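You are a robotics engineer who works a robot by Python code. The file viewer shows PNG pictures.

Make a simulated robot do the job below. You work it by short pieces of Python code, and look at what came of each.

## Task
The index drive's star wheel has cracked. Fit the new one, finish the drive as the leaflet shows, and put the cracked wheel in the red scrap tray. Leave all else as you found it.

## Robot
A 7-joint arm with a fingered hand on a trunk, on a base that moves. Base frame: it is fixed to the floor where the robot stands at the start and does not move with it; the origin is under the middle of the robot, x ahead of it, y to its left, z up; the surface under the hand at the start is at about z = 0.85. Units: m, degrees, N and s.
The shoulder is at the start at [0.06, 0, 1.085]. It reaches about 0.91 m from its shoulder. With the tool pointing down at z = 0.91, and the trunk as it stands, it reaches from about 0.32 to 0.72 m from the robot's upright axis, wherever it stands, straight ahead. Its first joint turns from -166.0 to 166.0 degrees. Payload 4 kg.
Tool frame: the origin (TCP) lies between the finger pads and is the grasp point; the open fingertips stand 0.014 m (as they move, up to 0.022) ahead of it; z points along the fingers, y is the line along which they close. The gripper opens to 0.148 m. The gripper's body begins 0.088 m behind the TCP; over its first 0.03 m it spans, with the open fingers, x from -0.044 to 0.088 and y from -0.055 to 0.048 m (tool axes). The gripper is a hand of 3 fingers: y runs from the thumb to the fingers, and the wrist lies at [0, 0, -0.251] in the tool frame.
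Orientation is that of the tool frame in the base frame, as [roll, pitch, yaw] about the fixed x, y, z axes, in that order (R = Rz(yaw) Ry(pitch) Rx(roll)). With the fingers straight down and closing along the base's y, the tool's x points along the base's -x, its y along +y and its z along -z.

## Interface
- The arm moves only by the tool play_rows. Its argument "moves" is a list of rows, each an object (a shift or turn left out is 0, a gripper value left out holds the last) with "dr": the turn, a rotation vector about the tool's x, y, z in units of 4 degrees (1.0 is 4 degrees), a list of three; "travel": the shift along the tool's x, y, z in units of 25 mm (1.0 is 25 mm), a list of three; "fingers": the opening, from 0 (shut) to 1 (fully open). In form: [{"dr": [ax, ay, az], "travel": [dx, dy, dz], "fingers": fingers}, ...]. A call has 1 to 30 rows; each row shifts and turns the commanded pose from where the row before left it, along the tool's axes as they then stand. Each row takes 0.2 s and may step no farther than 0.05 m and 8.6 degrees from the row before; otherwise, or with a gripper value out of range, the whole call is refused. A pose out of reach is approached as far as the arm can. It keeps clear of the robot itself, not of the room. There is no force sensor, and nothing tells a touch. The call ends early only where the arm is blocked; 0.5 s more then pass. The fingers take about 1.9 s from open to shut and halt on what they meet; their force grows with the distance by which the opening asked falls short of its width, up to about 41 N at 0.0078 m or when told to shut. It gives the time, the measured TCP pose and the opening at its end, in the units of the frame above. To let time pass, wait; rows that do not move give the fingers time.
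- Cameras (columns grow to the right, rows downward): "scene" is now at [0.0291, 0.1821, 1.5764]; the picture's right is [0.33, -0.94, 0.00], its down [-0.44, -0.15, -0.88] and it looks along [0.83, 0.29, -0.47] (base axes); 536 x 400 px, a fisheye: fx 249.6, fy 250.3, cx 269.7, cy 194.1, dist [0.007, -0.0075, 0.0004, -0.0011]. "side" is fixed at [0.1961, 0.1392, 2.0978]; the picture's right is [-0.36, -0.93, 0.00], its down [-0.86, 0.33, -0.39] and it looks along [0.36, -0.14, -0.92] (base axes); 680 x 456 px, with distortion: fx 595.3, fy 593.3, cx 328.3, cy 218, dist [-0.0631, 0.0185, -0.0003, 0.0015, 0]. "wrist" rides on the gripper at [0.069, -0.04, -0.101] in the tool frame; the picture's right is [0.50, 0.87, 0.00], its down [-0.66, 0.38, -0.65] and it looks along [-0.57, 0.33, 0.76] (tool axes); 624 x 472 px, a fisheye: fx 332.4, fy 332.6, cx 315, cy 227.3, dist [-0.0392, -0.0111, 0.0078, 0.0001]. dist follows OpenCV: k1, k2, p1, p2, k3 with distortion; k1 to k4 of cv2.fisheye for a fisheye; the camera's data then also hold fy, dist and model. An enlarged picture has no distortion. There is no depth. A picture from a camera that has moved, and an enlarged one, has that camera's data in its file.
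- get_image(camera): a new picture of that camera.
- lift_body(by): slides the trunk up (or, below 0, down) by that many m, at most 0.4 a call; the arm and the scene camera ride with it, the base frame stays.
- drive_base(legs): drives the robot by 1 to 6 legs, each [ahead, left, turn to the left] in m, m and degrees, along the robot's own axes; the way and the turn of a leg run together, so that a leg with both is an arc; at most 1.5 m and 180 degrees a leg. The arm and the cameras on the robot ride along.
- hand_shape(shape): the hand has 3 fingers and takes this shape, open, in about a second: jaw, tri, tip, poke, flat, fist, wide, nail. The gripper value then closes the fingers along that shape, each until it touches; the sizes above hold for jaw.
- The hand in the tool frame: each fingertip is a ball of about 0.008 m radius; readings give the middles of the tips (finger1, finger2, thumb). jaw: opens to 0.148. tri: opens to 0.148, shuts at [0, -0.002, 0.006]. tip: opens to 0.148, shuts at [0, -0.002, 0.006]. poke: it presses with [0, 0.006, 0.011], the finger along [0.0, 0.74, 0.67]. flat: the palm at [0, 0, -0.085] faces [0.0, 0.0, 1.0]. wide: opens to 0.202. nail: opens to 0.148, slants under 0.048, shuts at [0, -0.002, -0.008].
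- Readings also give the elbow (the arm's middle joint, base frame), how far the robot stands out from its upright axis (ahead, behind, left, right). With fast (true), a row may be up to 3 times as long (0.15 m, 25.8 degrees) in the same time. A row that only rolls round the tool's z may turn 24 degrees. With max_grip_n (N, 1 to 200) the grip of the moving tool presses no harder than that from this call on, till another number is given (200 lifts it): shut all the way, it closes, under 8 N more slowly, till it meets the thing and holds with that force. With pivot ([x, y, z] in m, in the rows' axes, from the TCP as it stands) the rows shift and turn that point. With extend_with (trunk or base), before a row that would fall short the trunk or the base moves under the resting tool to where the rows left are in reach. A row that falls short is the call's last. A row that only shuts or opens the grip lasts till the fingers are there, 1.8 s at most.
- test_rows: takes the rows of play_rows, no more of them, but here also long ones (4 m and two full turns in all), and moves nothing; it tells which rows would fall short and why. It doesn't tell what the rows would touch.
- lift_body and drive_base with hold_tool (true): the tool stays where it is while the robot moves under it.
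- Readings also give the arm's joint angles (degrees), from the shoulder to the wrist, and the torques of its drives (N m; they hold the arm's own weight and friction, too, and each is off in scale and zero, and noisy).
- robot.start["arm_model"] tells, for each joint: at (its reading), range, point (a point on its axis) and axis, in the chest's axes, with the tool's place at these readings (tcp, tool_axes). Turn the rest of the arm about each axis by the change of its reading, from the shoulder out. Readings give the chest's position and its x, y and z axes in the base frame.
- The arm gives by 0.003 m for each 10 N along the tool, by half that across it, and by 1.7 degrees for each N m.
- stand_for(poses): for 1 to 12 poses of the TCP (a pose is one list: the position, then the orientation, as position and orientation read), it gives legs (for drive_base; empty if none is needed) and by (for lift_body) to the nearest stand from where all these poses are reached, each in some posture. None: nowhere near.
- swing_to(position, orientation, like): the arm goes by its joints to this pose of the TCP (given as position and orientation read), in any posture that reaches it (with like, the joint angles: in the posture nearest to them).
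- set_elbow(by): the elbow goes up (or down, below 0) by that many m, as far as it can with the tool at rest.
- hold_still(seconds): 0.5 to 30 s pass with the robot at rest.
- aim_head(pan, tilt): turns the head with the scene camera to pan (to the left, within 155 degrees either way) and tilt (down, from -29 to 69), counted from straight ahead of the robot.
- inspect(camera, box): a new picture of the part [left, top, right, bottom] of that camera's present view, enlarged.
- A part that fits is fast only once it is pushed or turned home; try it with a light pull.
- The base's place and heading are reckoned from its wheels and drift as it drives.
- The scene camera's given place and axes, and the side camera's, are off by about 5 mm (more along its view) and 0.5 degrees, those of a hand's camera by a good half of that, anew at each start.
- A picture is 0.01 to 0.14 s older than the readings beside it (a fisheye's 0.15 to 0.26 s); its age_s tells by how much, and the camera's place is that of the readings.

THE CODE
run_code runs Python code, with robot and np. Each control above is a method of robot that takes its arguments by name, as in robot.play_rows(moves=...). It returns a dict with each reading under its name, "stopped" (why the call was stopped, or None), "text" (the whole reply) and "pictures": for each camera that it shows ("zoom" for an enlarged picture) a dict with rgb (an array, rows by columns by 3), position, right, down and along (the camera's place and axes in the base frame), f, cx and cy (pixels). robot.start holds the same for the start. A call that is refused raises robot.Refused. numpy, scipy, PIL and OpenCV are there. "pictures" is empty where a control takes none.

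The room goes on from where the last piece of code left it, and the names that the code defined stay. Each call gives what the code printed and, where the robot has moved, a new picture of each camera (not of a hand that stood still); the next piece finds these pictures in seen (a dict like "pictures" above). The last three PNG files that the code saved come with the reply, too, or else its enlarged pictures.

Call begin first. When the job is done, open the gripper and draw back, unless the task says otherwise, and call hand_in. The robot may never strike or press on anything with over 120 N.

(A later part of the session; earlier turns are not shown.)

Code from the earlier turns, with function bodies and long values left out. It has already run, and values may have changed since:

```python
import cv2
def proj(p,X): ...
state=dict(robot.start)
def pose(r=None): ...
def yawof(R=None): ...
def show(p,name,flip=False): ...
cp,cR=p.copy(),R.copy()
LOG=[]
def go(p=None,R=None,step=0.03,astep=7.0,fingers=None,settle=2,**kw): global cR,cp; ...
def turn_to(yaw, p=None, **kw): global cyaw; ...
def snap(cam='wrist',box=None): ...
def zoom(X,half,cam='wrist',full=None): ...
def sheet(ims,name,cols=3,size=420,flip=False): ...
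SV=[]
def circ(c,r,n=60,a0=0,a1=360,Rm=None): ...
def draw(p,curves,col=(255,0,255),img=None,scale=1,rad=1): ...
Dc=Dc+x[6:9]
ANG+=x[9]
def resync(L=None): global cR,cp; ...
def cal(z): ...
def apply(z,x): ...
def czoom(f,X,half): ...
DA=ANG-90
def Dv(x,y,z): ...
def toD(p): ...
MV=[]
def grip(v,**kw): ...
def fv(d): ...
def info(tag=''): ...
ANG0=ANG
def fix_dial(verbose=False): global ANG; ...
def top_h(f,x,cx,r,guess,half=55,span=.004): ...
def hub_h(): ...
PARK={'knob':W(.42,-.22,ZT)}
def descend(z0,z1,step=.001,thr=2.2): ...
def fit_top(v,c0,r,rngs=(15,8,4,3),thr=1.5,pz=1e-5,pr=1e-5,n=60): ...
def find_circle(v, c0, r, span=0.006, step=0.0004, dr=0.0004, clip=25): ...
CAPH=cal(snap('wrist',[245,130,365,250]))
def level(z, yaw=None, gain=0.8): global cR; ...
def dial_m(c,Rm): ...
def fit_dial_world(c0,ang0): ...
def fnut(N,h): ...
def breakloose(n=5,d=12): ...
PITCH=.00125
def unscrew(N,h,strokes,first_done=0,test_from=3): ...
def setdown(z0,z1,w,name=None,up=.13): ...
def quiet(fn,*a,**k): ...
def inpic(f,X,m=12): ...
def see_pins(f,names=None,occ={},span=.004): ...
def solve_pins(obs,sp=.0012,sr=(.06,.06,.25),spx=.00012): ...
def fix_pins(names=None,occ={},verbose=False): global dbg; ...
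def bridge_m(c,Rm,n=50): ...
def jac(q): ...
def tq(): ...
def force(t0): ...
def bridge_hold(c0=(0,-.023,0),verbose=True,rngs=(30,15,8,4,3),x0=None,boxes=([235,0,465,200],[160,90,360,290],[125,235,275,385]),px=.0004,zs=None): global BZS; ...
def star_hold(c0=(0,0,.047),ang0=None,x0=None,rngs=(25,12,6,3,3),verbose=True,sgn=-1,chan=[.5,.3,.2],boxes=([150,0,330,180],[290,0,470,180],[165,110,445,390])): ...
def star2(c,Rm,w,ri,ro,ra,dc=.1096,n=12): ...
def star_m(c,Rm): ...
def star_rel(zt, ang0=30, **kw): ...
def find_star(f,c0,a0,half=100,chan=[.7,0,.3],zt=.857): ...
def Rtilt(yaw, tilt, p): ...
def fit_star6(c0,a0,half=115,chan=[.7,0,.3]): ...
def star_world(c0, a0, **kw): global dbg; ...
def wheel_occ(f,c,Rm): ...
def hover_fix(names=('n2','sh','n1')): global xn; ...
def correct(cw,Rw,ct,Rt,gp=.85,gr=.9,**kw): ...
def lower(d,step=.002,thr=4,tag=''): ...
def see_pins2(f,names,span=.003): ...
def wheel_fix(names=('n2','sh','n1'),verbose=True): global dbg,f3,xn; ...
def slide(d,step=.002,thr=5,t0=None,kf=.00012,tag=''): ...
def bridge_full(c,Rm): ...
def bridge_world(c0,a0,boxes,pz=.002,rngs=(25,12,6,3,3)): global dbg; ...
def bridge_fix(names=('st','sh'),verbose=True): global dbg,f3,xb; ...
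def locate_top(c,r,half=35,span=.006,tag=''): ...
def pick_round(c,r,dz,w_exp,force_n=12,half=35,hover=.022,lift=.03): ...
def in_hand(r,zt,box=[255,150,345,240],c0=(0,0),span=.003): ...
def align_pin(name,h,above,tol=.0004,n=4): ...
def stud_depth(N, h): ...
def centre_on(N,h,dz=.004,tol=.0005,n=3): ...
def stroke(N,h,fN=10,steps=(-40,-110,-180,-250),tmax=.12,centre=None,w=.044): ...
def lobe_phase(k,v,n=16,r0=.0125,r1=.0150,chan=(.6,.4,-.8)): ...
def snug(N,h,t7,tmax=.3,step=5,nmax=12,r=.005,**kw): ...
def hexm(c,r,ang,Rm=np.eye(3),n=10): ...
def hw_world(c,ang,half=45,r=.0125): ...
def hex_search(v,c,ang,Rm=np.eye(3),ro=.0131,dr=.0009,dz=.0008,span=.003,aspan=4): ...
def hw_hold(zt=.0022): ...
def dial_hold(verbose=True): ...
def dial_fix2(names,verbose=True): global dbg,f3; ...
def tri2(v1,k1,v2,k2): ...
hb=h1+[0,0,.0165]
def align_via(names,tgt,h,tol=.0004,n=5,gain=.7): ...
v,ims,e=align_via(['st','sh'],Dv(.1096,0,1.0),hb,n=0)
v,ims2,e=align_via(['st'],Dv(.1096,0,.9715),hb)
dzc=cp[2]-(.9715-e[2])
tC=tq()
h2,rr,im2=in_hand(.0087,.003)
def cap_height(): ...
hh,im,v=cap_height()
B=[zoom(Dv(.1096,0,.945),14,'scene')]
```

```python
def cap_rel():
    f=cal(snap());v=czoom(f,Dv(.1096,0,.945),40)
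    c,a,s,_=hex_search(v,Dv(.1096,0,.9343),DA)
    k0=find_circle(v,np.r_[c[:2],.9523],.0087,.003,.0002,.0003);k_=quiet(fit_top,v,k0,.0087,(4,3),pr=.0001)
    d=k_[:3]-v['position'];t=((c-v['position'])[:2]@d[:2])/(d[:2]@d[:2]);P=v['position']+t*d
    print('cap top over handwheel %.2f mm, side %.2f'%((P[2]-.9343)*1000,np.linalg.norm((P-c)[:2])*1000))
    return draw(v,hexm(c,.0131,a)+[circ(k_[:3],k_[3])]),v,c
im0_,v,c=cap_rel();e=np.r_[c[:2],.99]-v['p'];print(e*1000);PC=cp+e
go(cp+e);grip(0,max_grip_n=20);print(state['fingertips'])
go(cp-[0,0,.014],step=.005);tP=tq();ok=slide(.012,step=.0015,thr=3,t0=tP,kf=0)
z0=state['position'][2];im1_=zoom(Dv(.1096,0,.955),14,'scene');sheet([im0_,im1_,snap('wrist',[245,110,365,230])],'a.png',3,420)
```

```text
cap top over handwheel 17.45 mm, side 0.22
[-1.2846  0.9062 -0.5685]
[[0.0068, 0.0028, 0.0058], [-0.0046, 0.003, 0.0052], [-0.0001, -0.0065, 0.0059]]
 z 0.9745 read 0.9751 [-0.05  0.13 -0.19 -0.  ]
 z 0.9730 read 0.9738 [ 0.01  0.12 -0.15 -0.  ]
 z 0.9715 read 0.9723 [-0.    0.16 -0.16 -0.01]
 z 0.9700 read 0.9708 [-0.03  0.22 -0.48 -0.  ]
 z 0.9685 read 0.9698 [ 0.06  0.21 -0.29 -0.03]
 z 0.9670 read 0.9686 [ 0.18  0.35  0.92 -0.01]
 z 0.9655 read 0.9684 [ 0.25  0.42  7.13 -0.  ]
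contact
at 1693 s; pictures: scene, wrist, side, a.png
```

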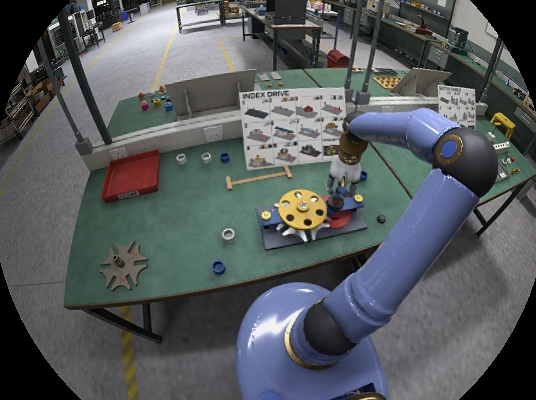

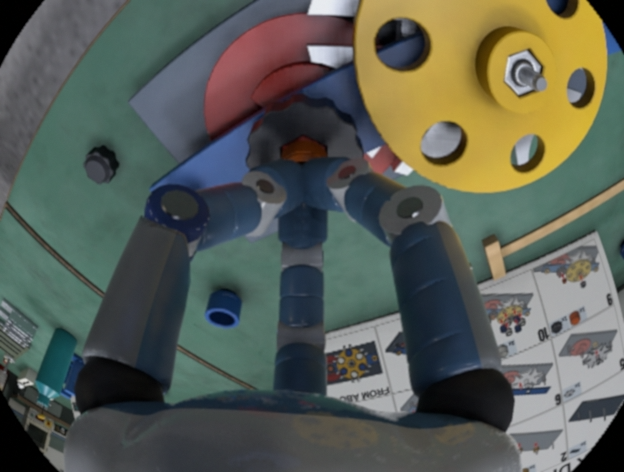

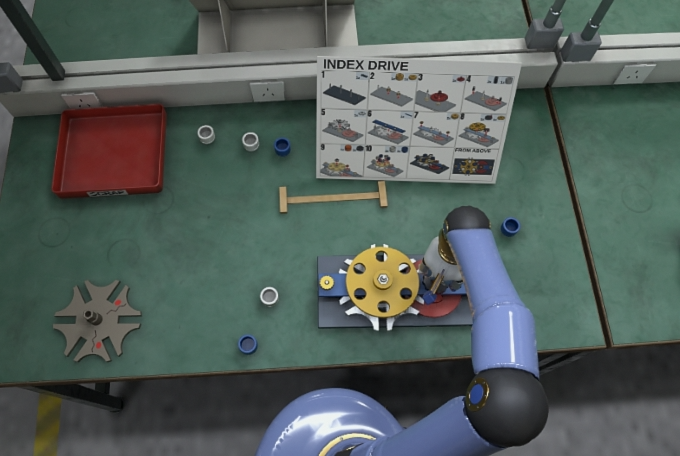

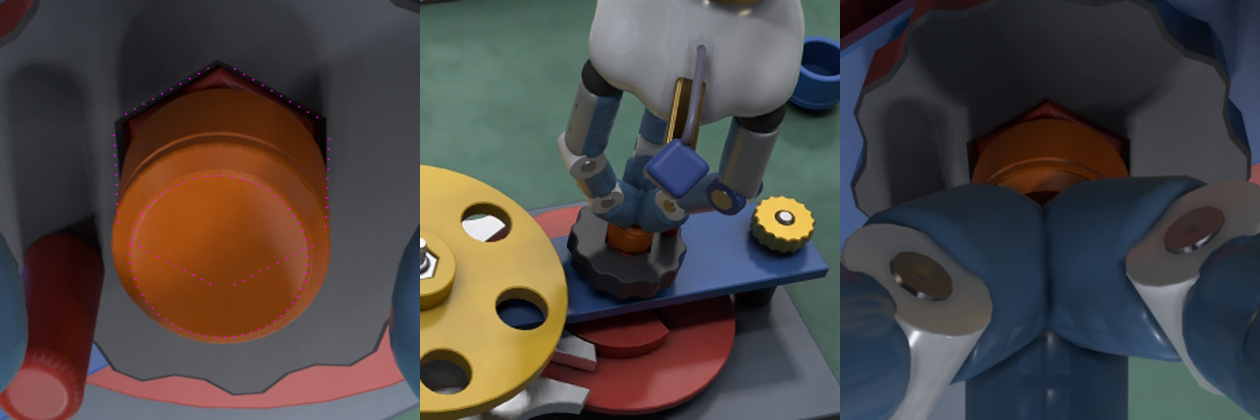

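```python
go(cp-[0,0,.006],step=.0015,settle=4);print(force(tP),state['position'],state['fingertips'])
p_=pose()[0];go(cp+[0,0,.012],step=.004);LOG.clear();go(cp+[0,0,.005]);go(cp+[0,0,.004]);go(cp+[0,0,.004]);resync()
grip(fv(.036));go(np.r_[cp[:2],.99])
im1_,v,c=cap_rel();hh,im,_=cap_height();print(hh);sheet([im0_,im1_],'a.png',2,600)
```

```text
[ 1.49  3.56 23.65 -0.02] [0.4474, -0.1912, 0.9678] [[0.0053, 0.0036, 0.0054], [-0.0046, 0.003, 0.0052], [0.0006, -0.0059, 0.0049]]
resync 3 [-0.2568 -0.2005  1.7352] [ 0.  -0.   0.1]
cap top over handwheel 17.97 mm, side 0.07
0.9529369554359005
at 1700 s; pictures: scene, wrist, side, a.png
```

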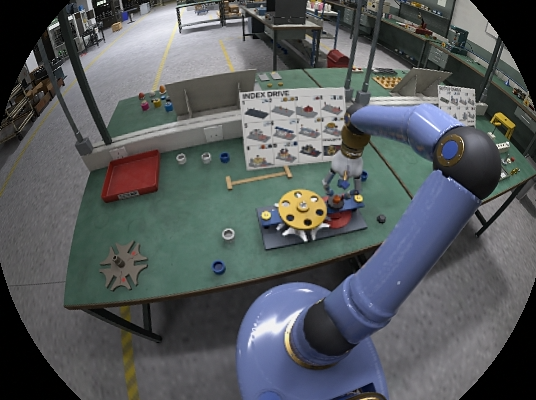

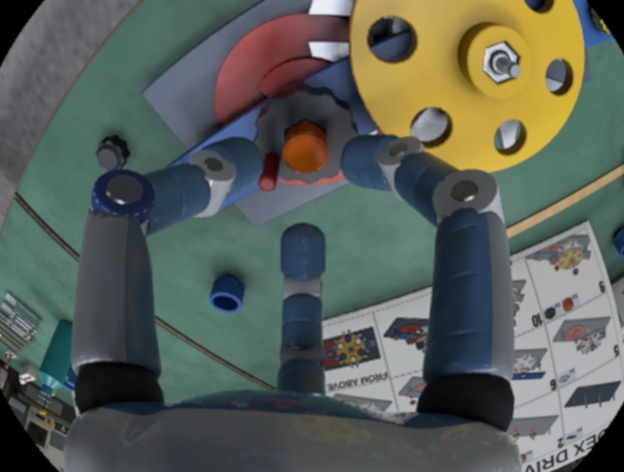

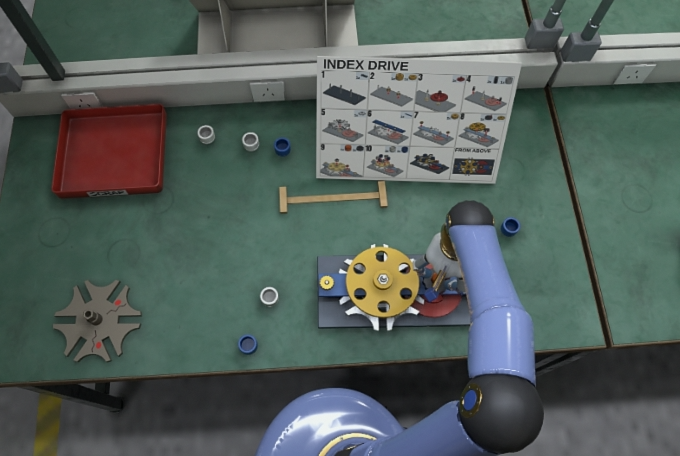

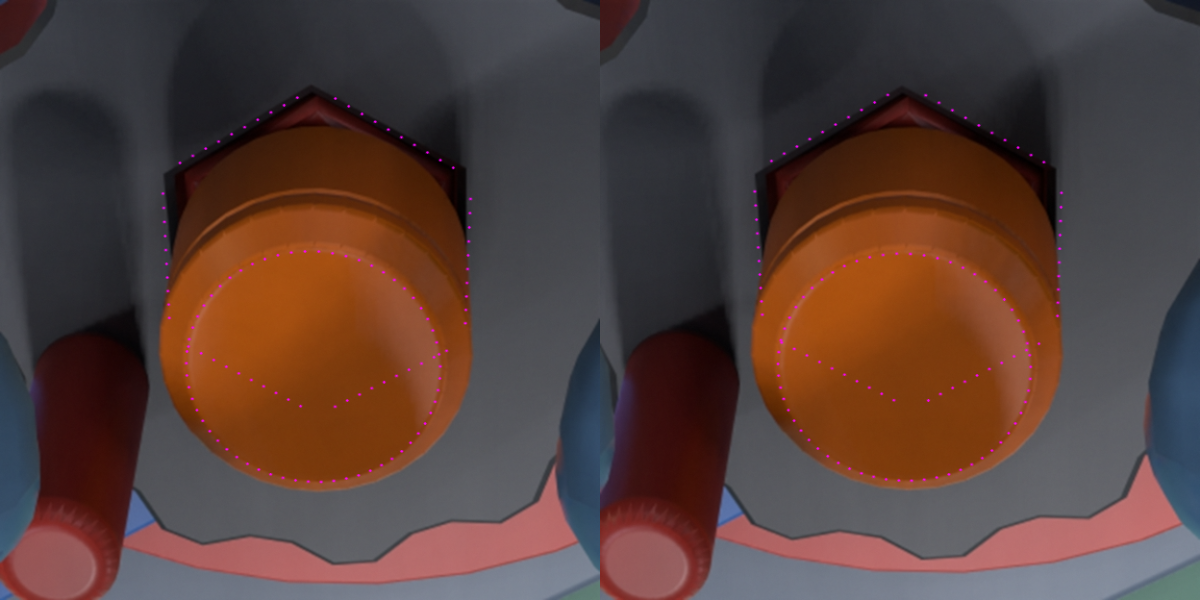

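```python
found=[]
def walk(o,nm,d=0):
    if isinstance(o,dict) and 'rgb' in o and 'position' in o:
        try:
            X=Dv(.1096,0,.9513);u,v_=proj(o,X)[0];H,W_=o['rgb'].shape[:2]
            if 30<u<W_-30 and 30<v_<H-30:
                s=np.linalg.norm(proj(o,X+.001*np.array(o['right']))[0]-[u,v_]);c=o['rgb'][int(v_),int(u)].astype(int)
                if s>2.5 and c[0]>1.4*c[1] and c[1]>1.5*c[2] and c[0]>100: found.append((nm,s,o))
        except Exception as e: pass
    elif isinstance(o,(list,tuple)) and d<2 and len(o)<200:
        for i,a in enumerate(o): walk(a,nm+'[%d]'%i,d+1)
    elif isinstance(o,dict) and d<2 and len(o)<50:
        for k_,a in o.items(): walk(a,nm+'.'+str(k_),d+1)
for nm,o in list(globals().items()):
    if nm not in ('found','seen') and not nm.startswith('_'): walk(o,nm)
print([(a,round(b,1)) for a,b,c in found])
import os;print(len(os.listdir('.')),sorted(os.listdir('.'))[:12])
```

```text
[('v', np.float64(15.0)), ('SV[2][1]', np.float64(3.7)), ('SV[3][1]', np.float64(2.5)), ('SV[12][1]', np.float64(3.2)), ('PV[2]', np.float64(3.7)), ('PV[3]', np.float64(2.5)), ('OBS[2][0]', np.float64(3.7)), ('OBS[2][1]', np.float64(3.7)), ('OBS[3][0]', np.float64(2.5)), ('OBS[3][1]', np.float64(2.5)), ('OBS[6][1]', np.float64(2.9)), ('OBS[12][0]', np.float64(3.2)), ('OBS[12][1]', np.float64(3.1)), ('VW[3]', np.float64(2.5)), ('VW[6]', np.float64(2.9)), ('VW[12]', np.float64(3.2)), ('MV[0][1]', np.float64(6.4)), ('MV[2][1]', np.float64(6.8)), ('m[1]', np.float64(6.4)), ('allv[3]', np.float64(2.5)), ('allv[6]', np.float64(2.9)), ('allv[12]', np.float64(3.2)), ('allv[13]', np.float64(6.4)), ('allv[17]', np.float64(6.8)), ('B[0]', np.float64(2.6))]
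16 ['.link', '.mark', '.new', '.shown', 'a.png', 'b.png', 'c.png', 'l0.png', 'l1.png', 'l2.png', 'm0.png', 'm1.png']
at 1700 s; pictures: none, as the robot has not moved
```

```python
olds=[MV[0][1],MV[2][1]];news=[]
for o in olds: print(o['tp'],toD(o['tp']),yawof(o['tR']),np.degrees(np.arccos(-o['tR'][2,2])))
def crop(o,X,half=.02,n=500):
    # view on the plane through X that faces the camera
    d=X-o['position'];d/=np.linalg.norm(d);r=np.cross(d,[0,0,1.]);r/=np.linalg.norm(r);u=np.cross(r,d)
    g=np.linspace(-half,half,n);xx,yy=np.meshgrid(g,-g);P=X+xx.reshape(-1,1)*r+yy.reshape(-1,1)*u
    uv=proj(o,P).reshape(n,n,2).astype(np.float32);print('elev',np.degrees(np.arcsin(-d[2])))
    return cv2.remap(o['rgb'],uv[...,0],uv[...,1],cv2.INTER_CUBIC)
sheet([crop(o,Dv(.1096,0,.942),.03) for o in olds]+[crop(o,Dv(.1096,0,.942),.03) for o in (SV[2][1],SV[12][1])],'a.png',2,500)
for o in (SV[2][1],SV[12][1]): print(toD(o['tp']),yawof(o['tR']),np.degrees(np.arccos(-o['tR'][2,2])))
```

```text
[ 0.3893 -0.1703  1.0573] [ 0.111  -0.0609  1.0573] -50.5 10.334196198049243
[ 0.4098 -0.2508  1.0367] [ 0.1796 -0.014   1.0367] 24.60000000000001 9.988707242643448
elev 52.65503601206801
elev 48.292784827891786
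elev 83.67641267146399
elev 57.503599095793085
[ 0.0451 -0.0082  1.0711] 30.199999999999985 0.4123103655458348
[ 0.0694 -0.0627  1.073 ] -0.599999999999995 15.143431486495723
at 1700 s; pictures: a.png
```

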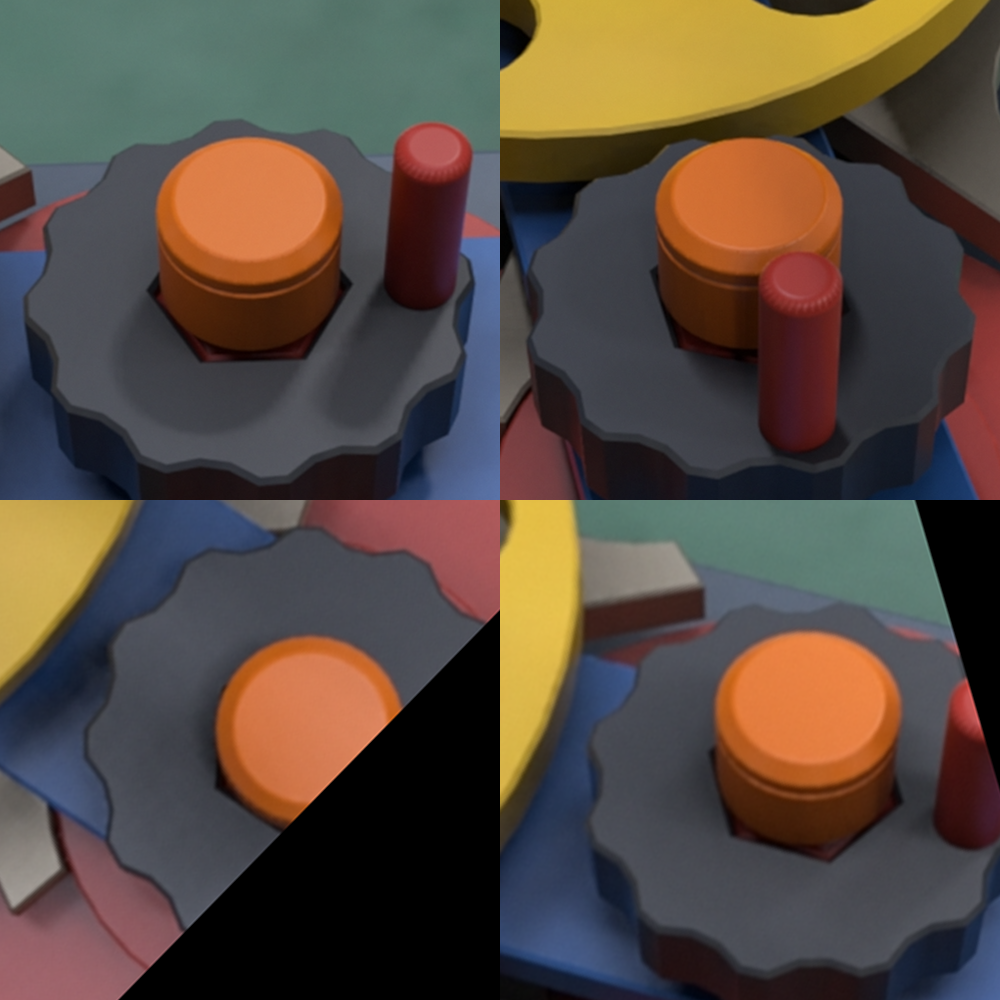

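```python
o=olds[0];go(np.r_[cp[:2],1.04]);go(o['tp'],o['tR']);info()
f=cal(snap());nw=czoom(f,Dv(.1096,0,.942),45);print(f['p']-o['tp'])
A_=crop(o,Dv(.1096,0,.942),.022,640);B_=crop(nw,Dv(.1096,0,.942),.022,640)
show(np.hstack([A_,B_]),'a.png')
```

```text
lag [1.  1.8 0.4] dyaw -0.2 w 0.0357 tq [-0.07, -2.34, 2.05, -7.94, 0.1, -0.13, -0.08] q7 -75.4
[0.0008 0.0018 0.0005]
elev 52.65503601206801
elev 52.71358716325257
at 1702 s; pictures: scene, wrist, side, a.png
```

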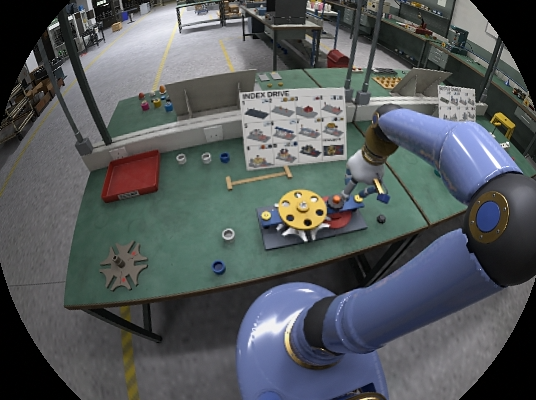

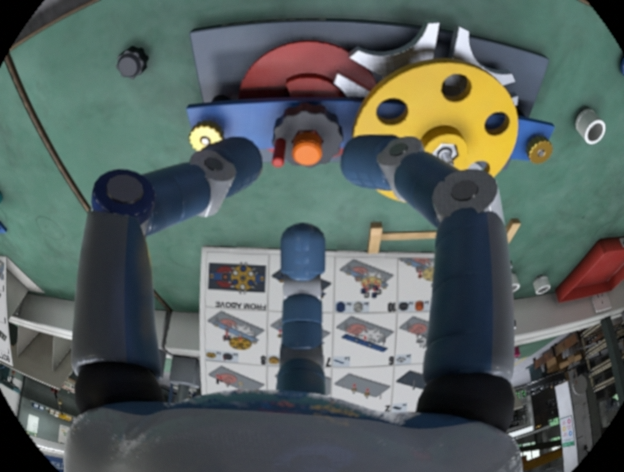

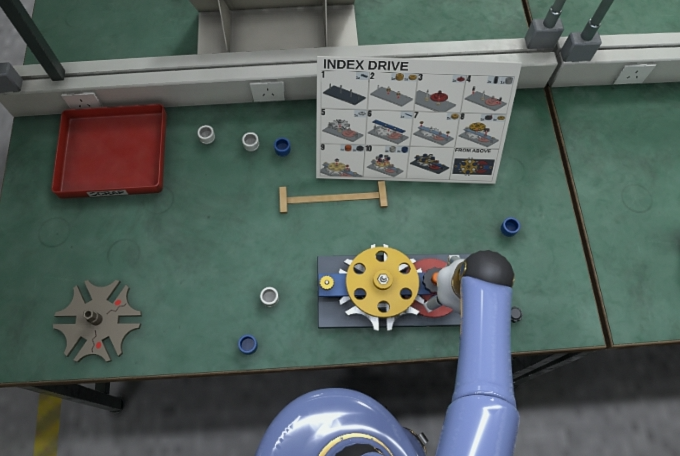

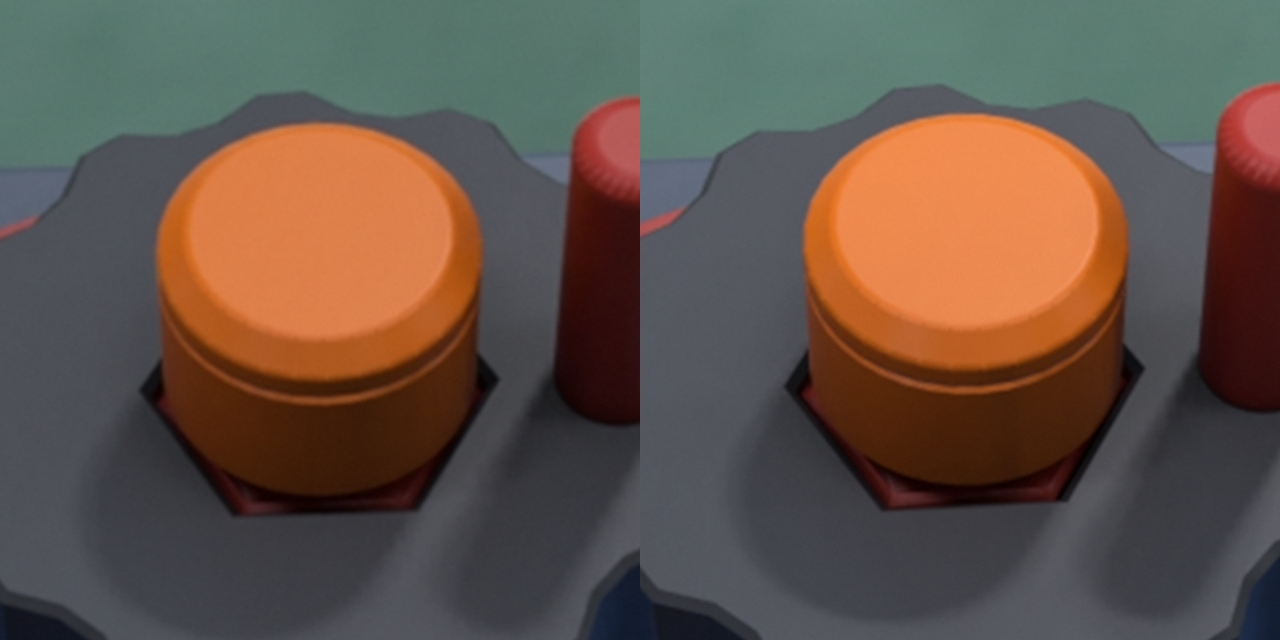

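```python
cyaw=-50;turn_to(-80,Dv(.1096,0,1.02));go(Dv(.1096,0,.985))
v,ims,e=align_via(['st'],Dv(.1096,0,.975),np.zeros(3),tol=.0007)
ok=quiet(slide,.0195,step=.004,thr=3,kf=0)
v,ims,e=align_via(['st'],Dv(.1096,0,.9555),np.zeros(3),tol=.0007,n=1)
t0=tq();grip(0,max_grip_n=12);print(state['grip_width'],force(t0));L=[snap('wrist',[245,110,365,230])]
for i in range(4):
    go(cp+[0,0,.0008],settle=3);F=force(t0);print(state['position'][2],F);L.append(snap('wrist',[245,110,365,230]))
    if F[2]<-4: break
go(cp-[0,0,.0008*(i+1)]);grip(fv(.036));sheet(L,'a.png',3,420)
```

```text
e [ -0.69  -1.1  -10.52] res [-0.   -0.01] x [0.1 1.  0.1]
 e [-0.57 -1.07  1.64] res [ 0.   -0.01] x [-0.4  0.6 -0. ]
 e [0.6  0.72 0.62] res [-0. -0.] x [0.2 0.1 0. ]
 e [0.54 0.17 0.02] res [ 0.   -0.01] x [-0.4  0.6 -0. ]
 e [-0.32  0.59  0.21] res [ 0.   -0.01] x [-0.1  1.5  0.1]
0.0161 [-0.76 -0.04 -0.9   0.01]
0.9548 [-0.75  0.08 -2.08  0.01]
0.9545 [ 0.08  3.18 -4.04  0.01]
at 1717 s; pictures: scene, wrist, side, a.png
```

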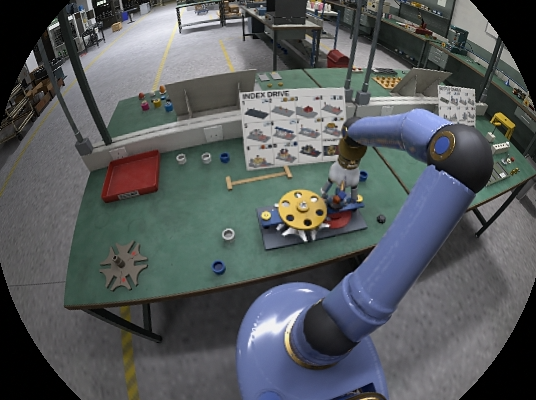

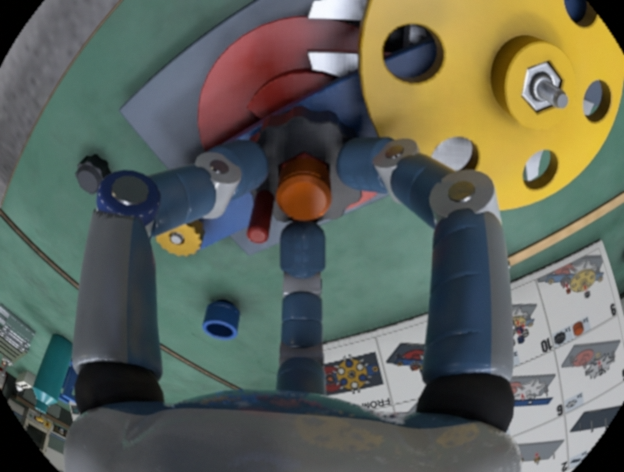

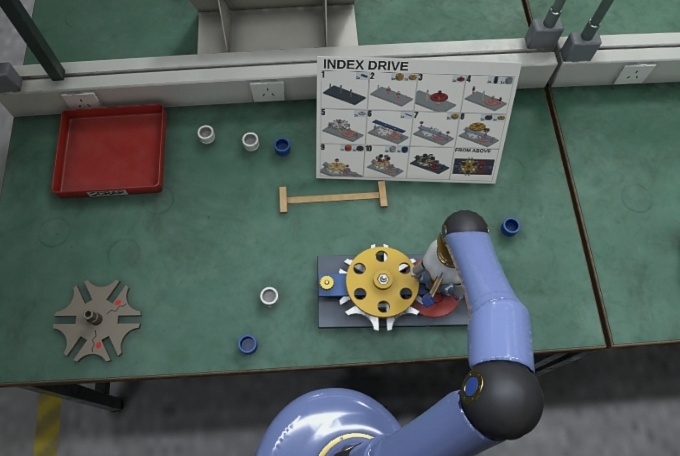

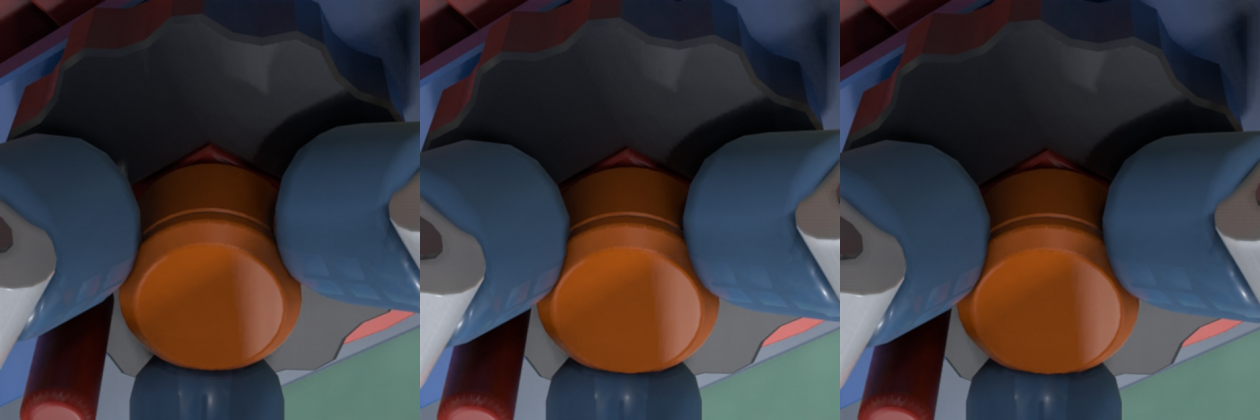

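```python
go(cp+[0,0,.025],step=.005);grip(0,max_grip_n=20)
go(cp-[0,0,.007],step=.004);tP=tq();ok=quiet(slide,.012,step=.0015,thr=3,t0=tP,kf=0);print(ok,state['position'])
go(cp-[0,0,.006],step=.0015,settle=4);print(force(tP),state['position'])
go(cp+[0,0,.015],step=.004);LOG.clear();go(cp+[0,0,.02]);go(cp+[0,0,.004]);go(cp+[0,0,.004]);resync()
grip(fv(.05));im1_,v,c=cap_rel()
kp=np.r_[PARK['knob'][:2],.8685]
go(np.r_[cp[:2],1.02],settle=0);turn_to(-110,np.r_[kp[:2],1.02],settle=0);go(np.r_[kp[:2],.945]);info()
k1,v1,im1,r1=locate_top(kp,.0107,span=.007);print(k1,r1,v1['p'])
sheet([im1_,im1],'a.png',2,500)
```

```text
False [0.4474, -0.1922, 0.9687]
[ 1.2   2.44 23.86 -0.02] [0.4477, -0.192, 0.9684]
resync 3 [ 0.5551 -0.218   0.3554] [-0.  0. -0.]
cap top over handwheel 18.15 mm, side 0.06
 lag [ 2.2 -1.3 -0.5] dyaw -0.1 w 0.0496 tq [0.5, -21.01, 3.64, -6.27, 0.15, -0.06, -0.09] q7 -25.4
[ 0.3331 -0.3352  0.8685] 0.01053564271519848 [ 0.3342 -0.3355  0.9441]
at 1734 s; pictures: scene, wrist, side, a.png
```

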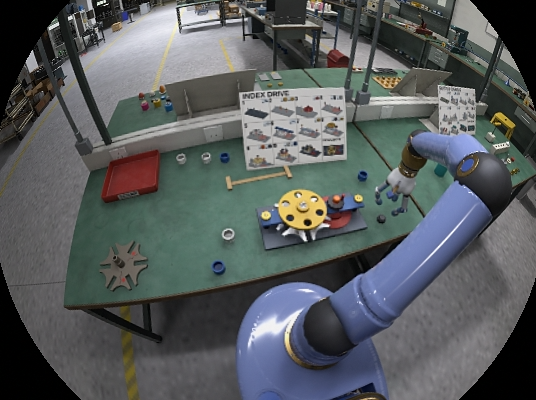

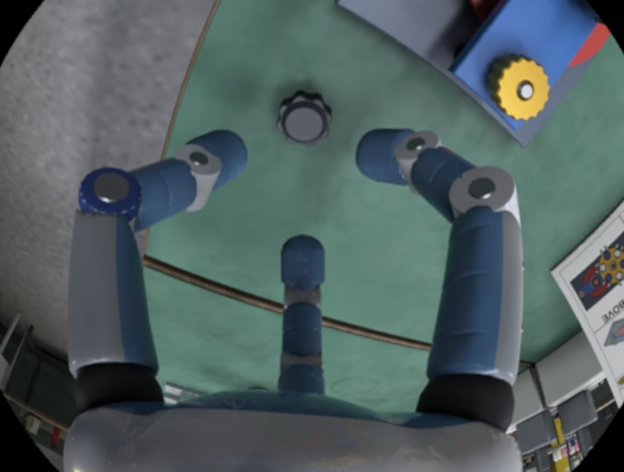

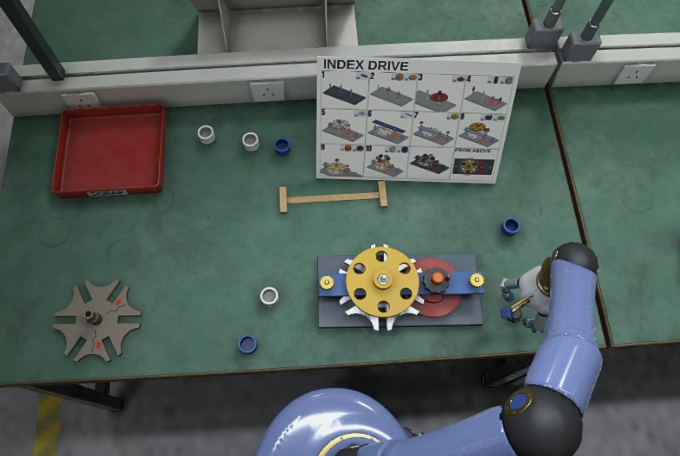

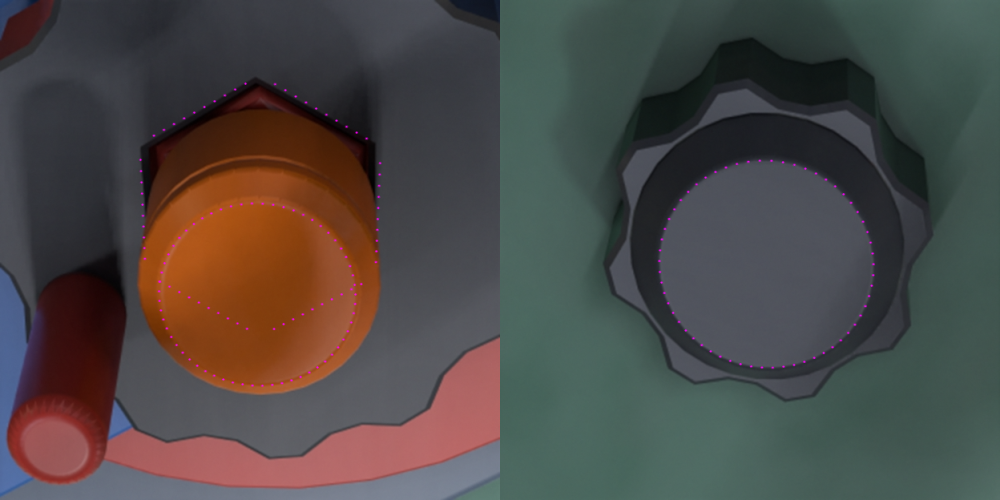

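```python
go(np.r_[cp[:2],.96]);turn_to(-50)
k2,v2,im2,r2=locate_top(k1,.0106);X=tri2(v1,k1,v2,k2);print(k2,X)
k,ims=pick_round(np.r_[k2[:2],.8685],.0106,-.0005,.029,force_n=12,half=38)
h1,rr,im=in_hand(.0106,-.0005,box=[250,145,355,250],span=.004);print(h1,rr);ims.append(im)
go(np.r_[cp[:2],1.03],step=.02,settle=0);go(Dv(0,0,1.03),settle=0);go(Dv(0,0,1.015));info()
h1,rr,im=in_hand(.0106,-.0005,box=[250,145,355,250],span=.004);print(h1,rr)
hb=h1+[0,0,.0193]
sheet(ims[1:]+[snap('wrist',[245,90,365,210])],'a.png',3,420)
```

```text
[ 0.3329 -0.3362  0.8685] [ 0.3334 -0.3363  0.8667]
 e [-0.4  0.8 -0.5] r 0.0105 k [ 0.3324 -0.3355  0.8685] tilt [-0.1  -0.05]
 e [-1.2  0.3  0.1] r 0.0105 k [ 0.332  -0.3355  0.8685] tilt [-0.08 -0.04]
 e [ 0.1 -0.4  0.3] r 0.0105 k [ 0.3323 -0.3358  0.8685] tilt [-0.05 -0.03]
 at grip e [ 0.6 -2.  -0.1] free True
 width 0.0293 [[0.0193, 0.0122, 0.0054], [-0.021, 0.0118, 0.0055], [0.0, -0.0198, 0.0066]]
 lifted 0.0289
[-0.001   0.0029 -0.0005] 0.010602299452202448
 lag [-0.6 -0.  -0.9] dyaw 0.1 w 0.0283 tq [0.63, -11.63, 3.05, -6.76, 0.13, -0.06, -0.09] q7 -48.6
[-0.0013  0.003  -0.0005] 0.010630743618898366
at 1753 s; pictures: scene, wrist, side, a.png
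```

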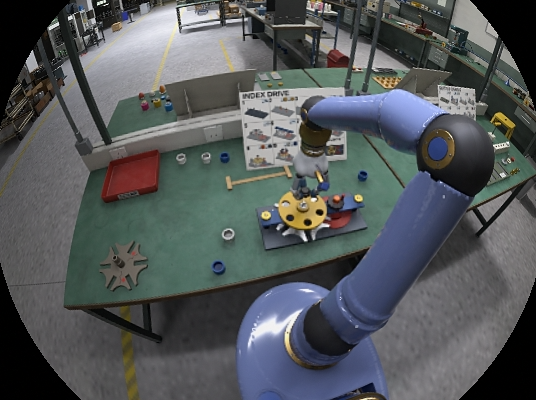

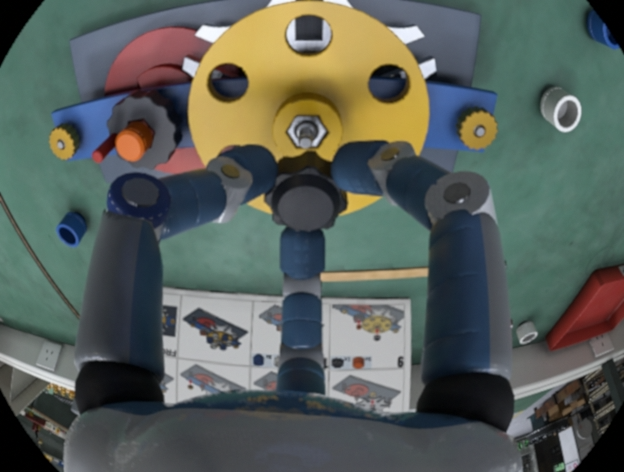

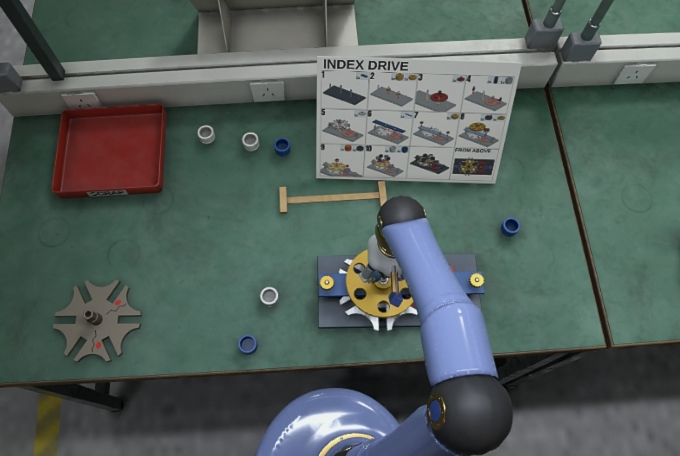

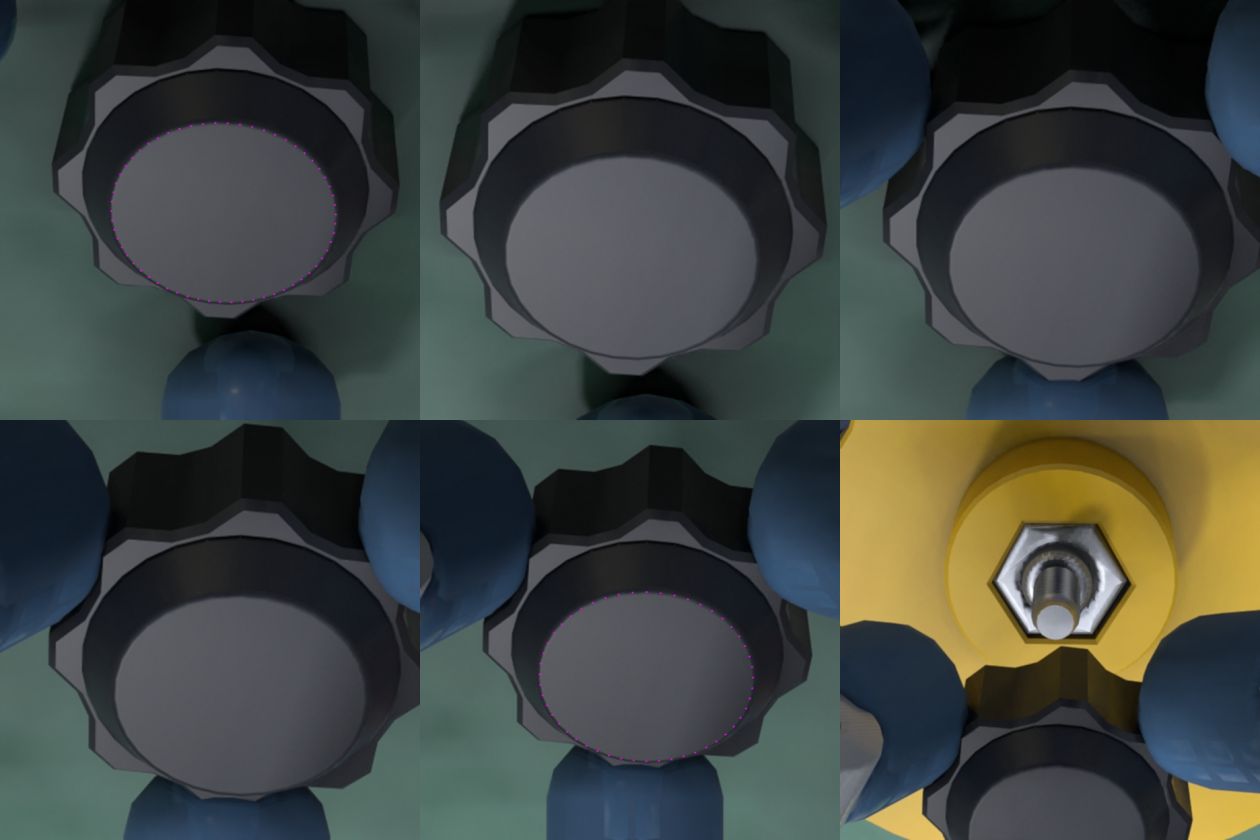

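```python
hb=h1+[.0004,-.00025,.0193]
v,ims,e=align_via(['st','m1','m2'],Dv(0,0,1.014),hb,n=0)
v,ims2,e=align_via(['m1','m2'],Dv(0,0,.9595+.0188+.004),hb)
assert np.linalg.norm(e[:2])<.0008
dzc=cp[2]-(.9823-e[2]);tK=tq();ok=slide(.019,step=.0013,thr=3.5,t0=tK)
print('true TCP z',cp[2]-dzc,state['position'])
h2,rr,im=in_hand(.0106,-.0005,box=[250,145,355,250],span=.004);print(h2)
sheet(ims2+[im,zoom(Dv(0,0,.96),14,'scene')],'a.png',2,500)
```

```text
e [-1.53 -1.06  0.68] res [-0.1   0.09  0.07 -0.04  0.03 -0.04] x [ 0.1 -0.8 -0.3]
 e [ -1.52  -1.2  -30.97] res [ 0.01  0.01 -0.01 -0.  ] x [ 0.1 -0.6 -0.3]
 e [-2.28 -0.59  0.55] res [ 0.   -0.02  0.    0.01] x [-0.7  0.4  0.7]
 e [ 0.36 -0.06 -0.36] res [ 0.01  0.   -0.   -0.  ] x [-0.7  0.  -0.3]
 z 0.9830 read 0.9803 [ 0.05  0.67 -1.52 -0.03]
 z 0.9817 read 0.9804 [ 0.11  0.68 -1.43 -0.04]
 z 0.9804 read 0.9775 [ 0.07  0.89 -2.01 -0.04]
 z 0.9791 read 0.9781 [ 0.04  0.71 -1.48 -0.03]
 z 0.9778 read 0.9754 [ 0.12  0.66 -1.63 -0.03]
 z 0.9765 read 0.9752 [ 0.06  0.6  -1.51 -0.04]
 z 0.9752 read 0.9747 [-0.83  1.44 -1.43 -0.04]
 z 0.9739 read 0.9748 [-0.33  1.16 -1.68 -0.04]
 z 0.9726 read 0.9713 [-0.03  0.9  -1.77 -0.04]
 z 0.9713 read 0.9702 [-0.05  0.22 -0.65 -0.03]
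 z 0.9700 read 0.9680 [ 1.53 -0.91  0.34 -0.02]
 z 0.9687 read 0.9677 [ 1.01  0.06  2.63 -0.06]
 z 0.9674 read 0.9683 [-0.65 -0.16  6.06 -0.03]
contact
true TCP z 0.9657642001523432 [0.4817, -0.0888, 0.9683]
[-0.0009  0.0039 -0.0005]
at 1767 s; pictures: scene, wrist, side, a.png
```

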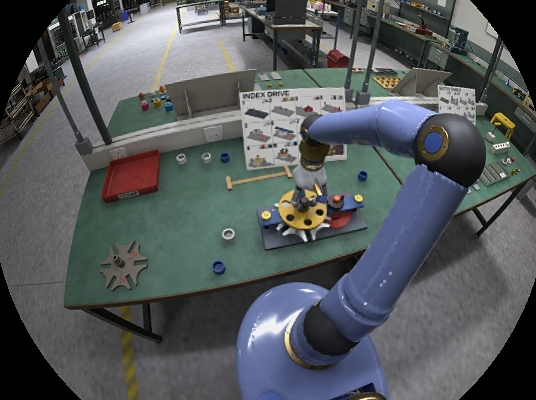

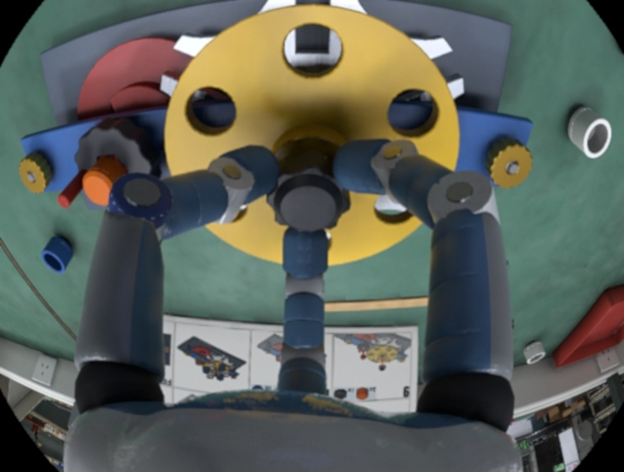

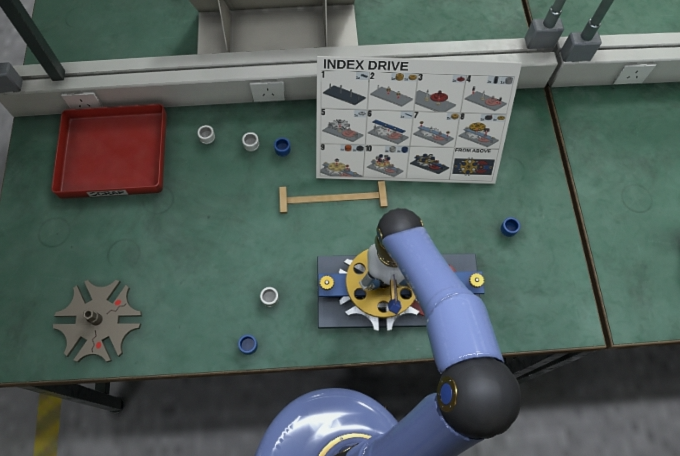

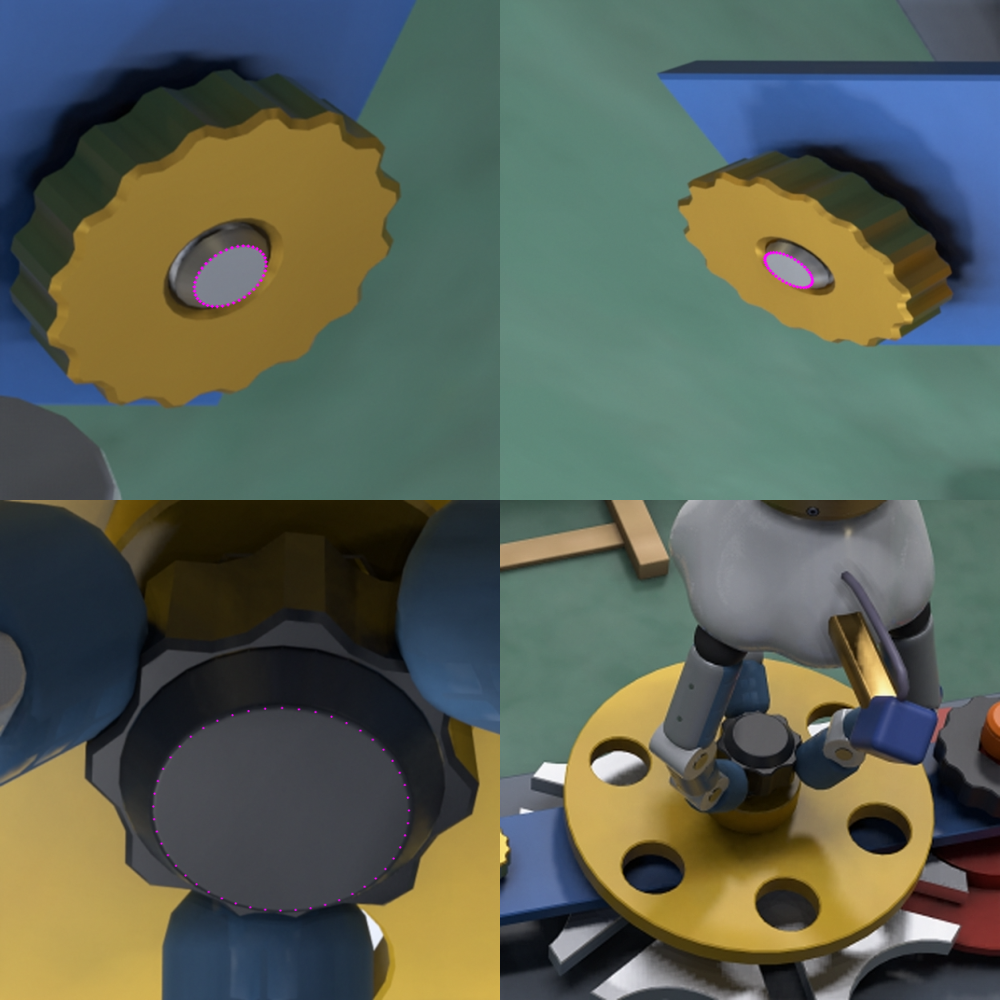

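```python
def centre_knob(N,h,tol=.0006,n=3,dz=-.0005):
    global KH
    for i in range(n+1):
        z,f,x=fix_dial();KH,im=quiet(top_h,f,x,0,.0106,h,half=50,span=.003)
        v=apply(czoom(f,np.r_[N[:2],KH],50),x);k_=quiet(fit_top,v,np.r_[N[:2],KH],.0106,(8,4,3),pr=.0002)
        e=np.r_[k_[:2],KH+dz]-v['p'];print('  e',(e*1000).round(1),'knob top %.4f'%KH,'dial ang %.1f'%(ANG-ANG0))
        assert np.linalg.norm(e[:2])<.006
        if (np.linalg.norm(e[:2])<tol and abs(e[2])<.001) or i==n: break
        go(cp+.8*e,settle=3)
    return im,KH
ST=Dv(0,0,.96);print(toD(Dc))
go(cp+[0,0,.0018],settle=1);grip(fv(.05));LOG.clear();turn_to(-10);turn_to(20);turn_to(30);resync()
im,h=centre_knob(ST,.9688);ims=[im]
grip(0,max_grip_n=10);info('gripped');t0=tq()
go(cp-[0,0,.0008],settle=2);print(force(t0))
for y_ in (-40,-110,-180,-250):
    turn_to(y_,cp-[0,0,PITCH*(cyaw-y_)/360],astep=8);print(y_,round(tq()[6]-t0[6],2),force(t0))
h-=.001
h,im,tight=stroke(ST,h,centre=centre_knob,w=.05);ims.append(im)
sheet(ims,'a.png',2,500)
```

```text
[0.     0.     0.9299]
resync 3 [-0.451  -1.6513 -1.2374] [-0.093  -0.0224  0.1333]
  e [2.9 3.9 3.1] knob top 0.9713 dial ang -0.9
  e [ 0.1  1.3 -1.1] knob top 0.9699 dial ang -0.7
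  e [ 0.  -0.8 -0.5] knob top 0.9701 dial ang -0.7
  e [ 0.5 -0.2 -1.5] knob top 0.9686 dial ang -0.7
gripped lag [ 0.5 -0.2 -0.6] dyaw -0.1 w 0.0316 tq [0.18, -14.15, 5.04, -5.88, 0.1, 0.19, -0.06] q7 -108.5
[ 0.07 -0.57  1.31  0.  ]
-40 0.03 [-0.51  3.18  8.1   0.04]
-110 0.0 [-0.35  4.05  3.47  0.03]
-180 -0.01 [1.33 2.72 2.78 0.03]
-250 0.03 [-0.43  3.07  0.18  0.07]
  e [ 0.3 -0.6  0.1] knob top 0.9684 dial ang -0.0
  w 0.0293 t7 -0.05
  torque [np.float64(-0.02), np.float64(0.01), np.float64(0.0), np.float64(0.0)] [ 0.73  1.83 -4.46  0.03]
at 1808 s; pictures: scene, wrist, side, a.png
```

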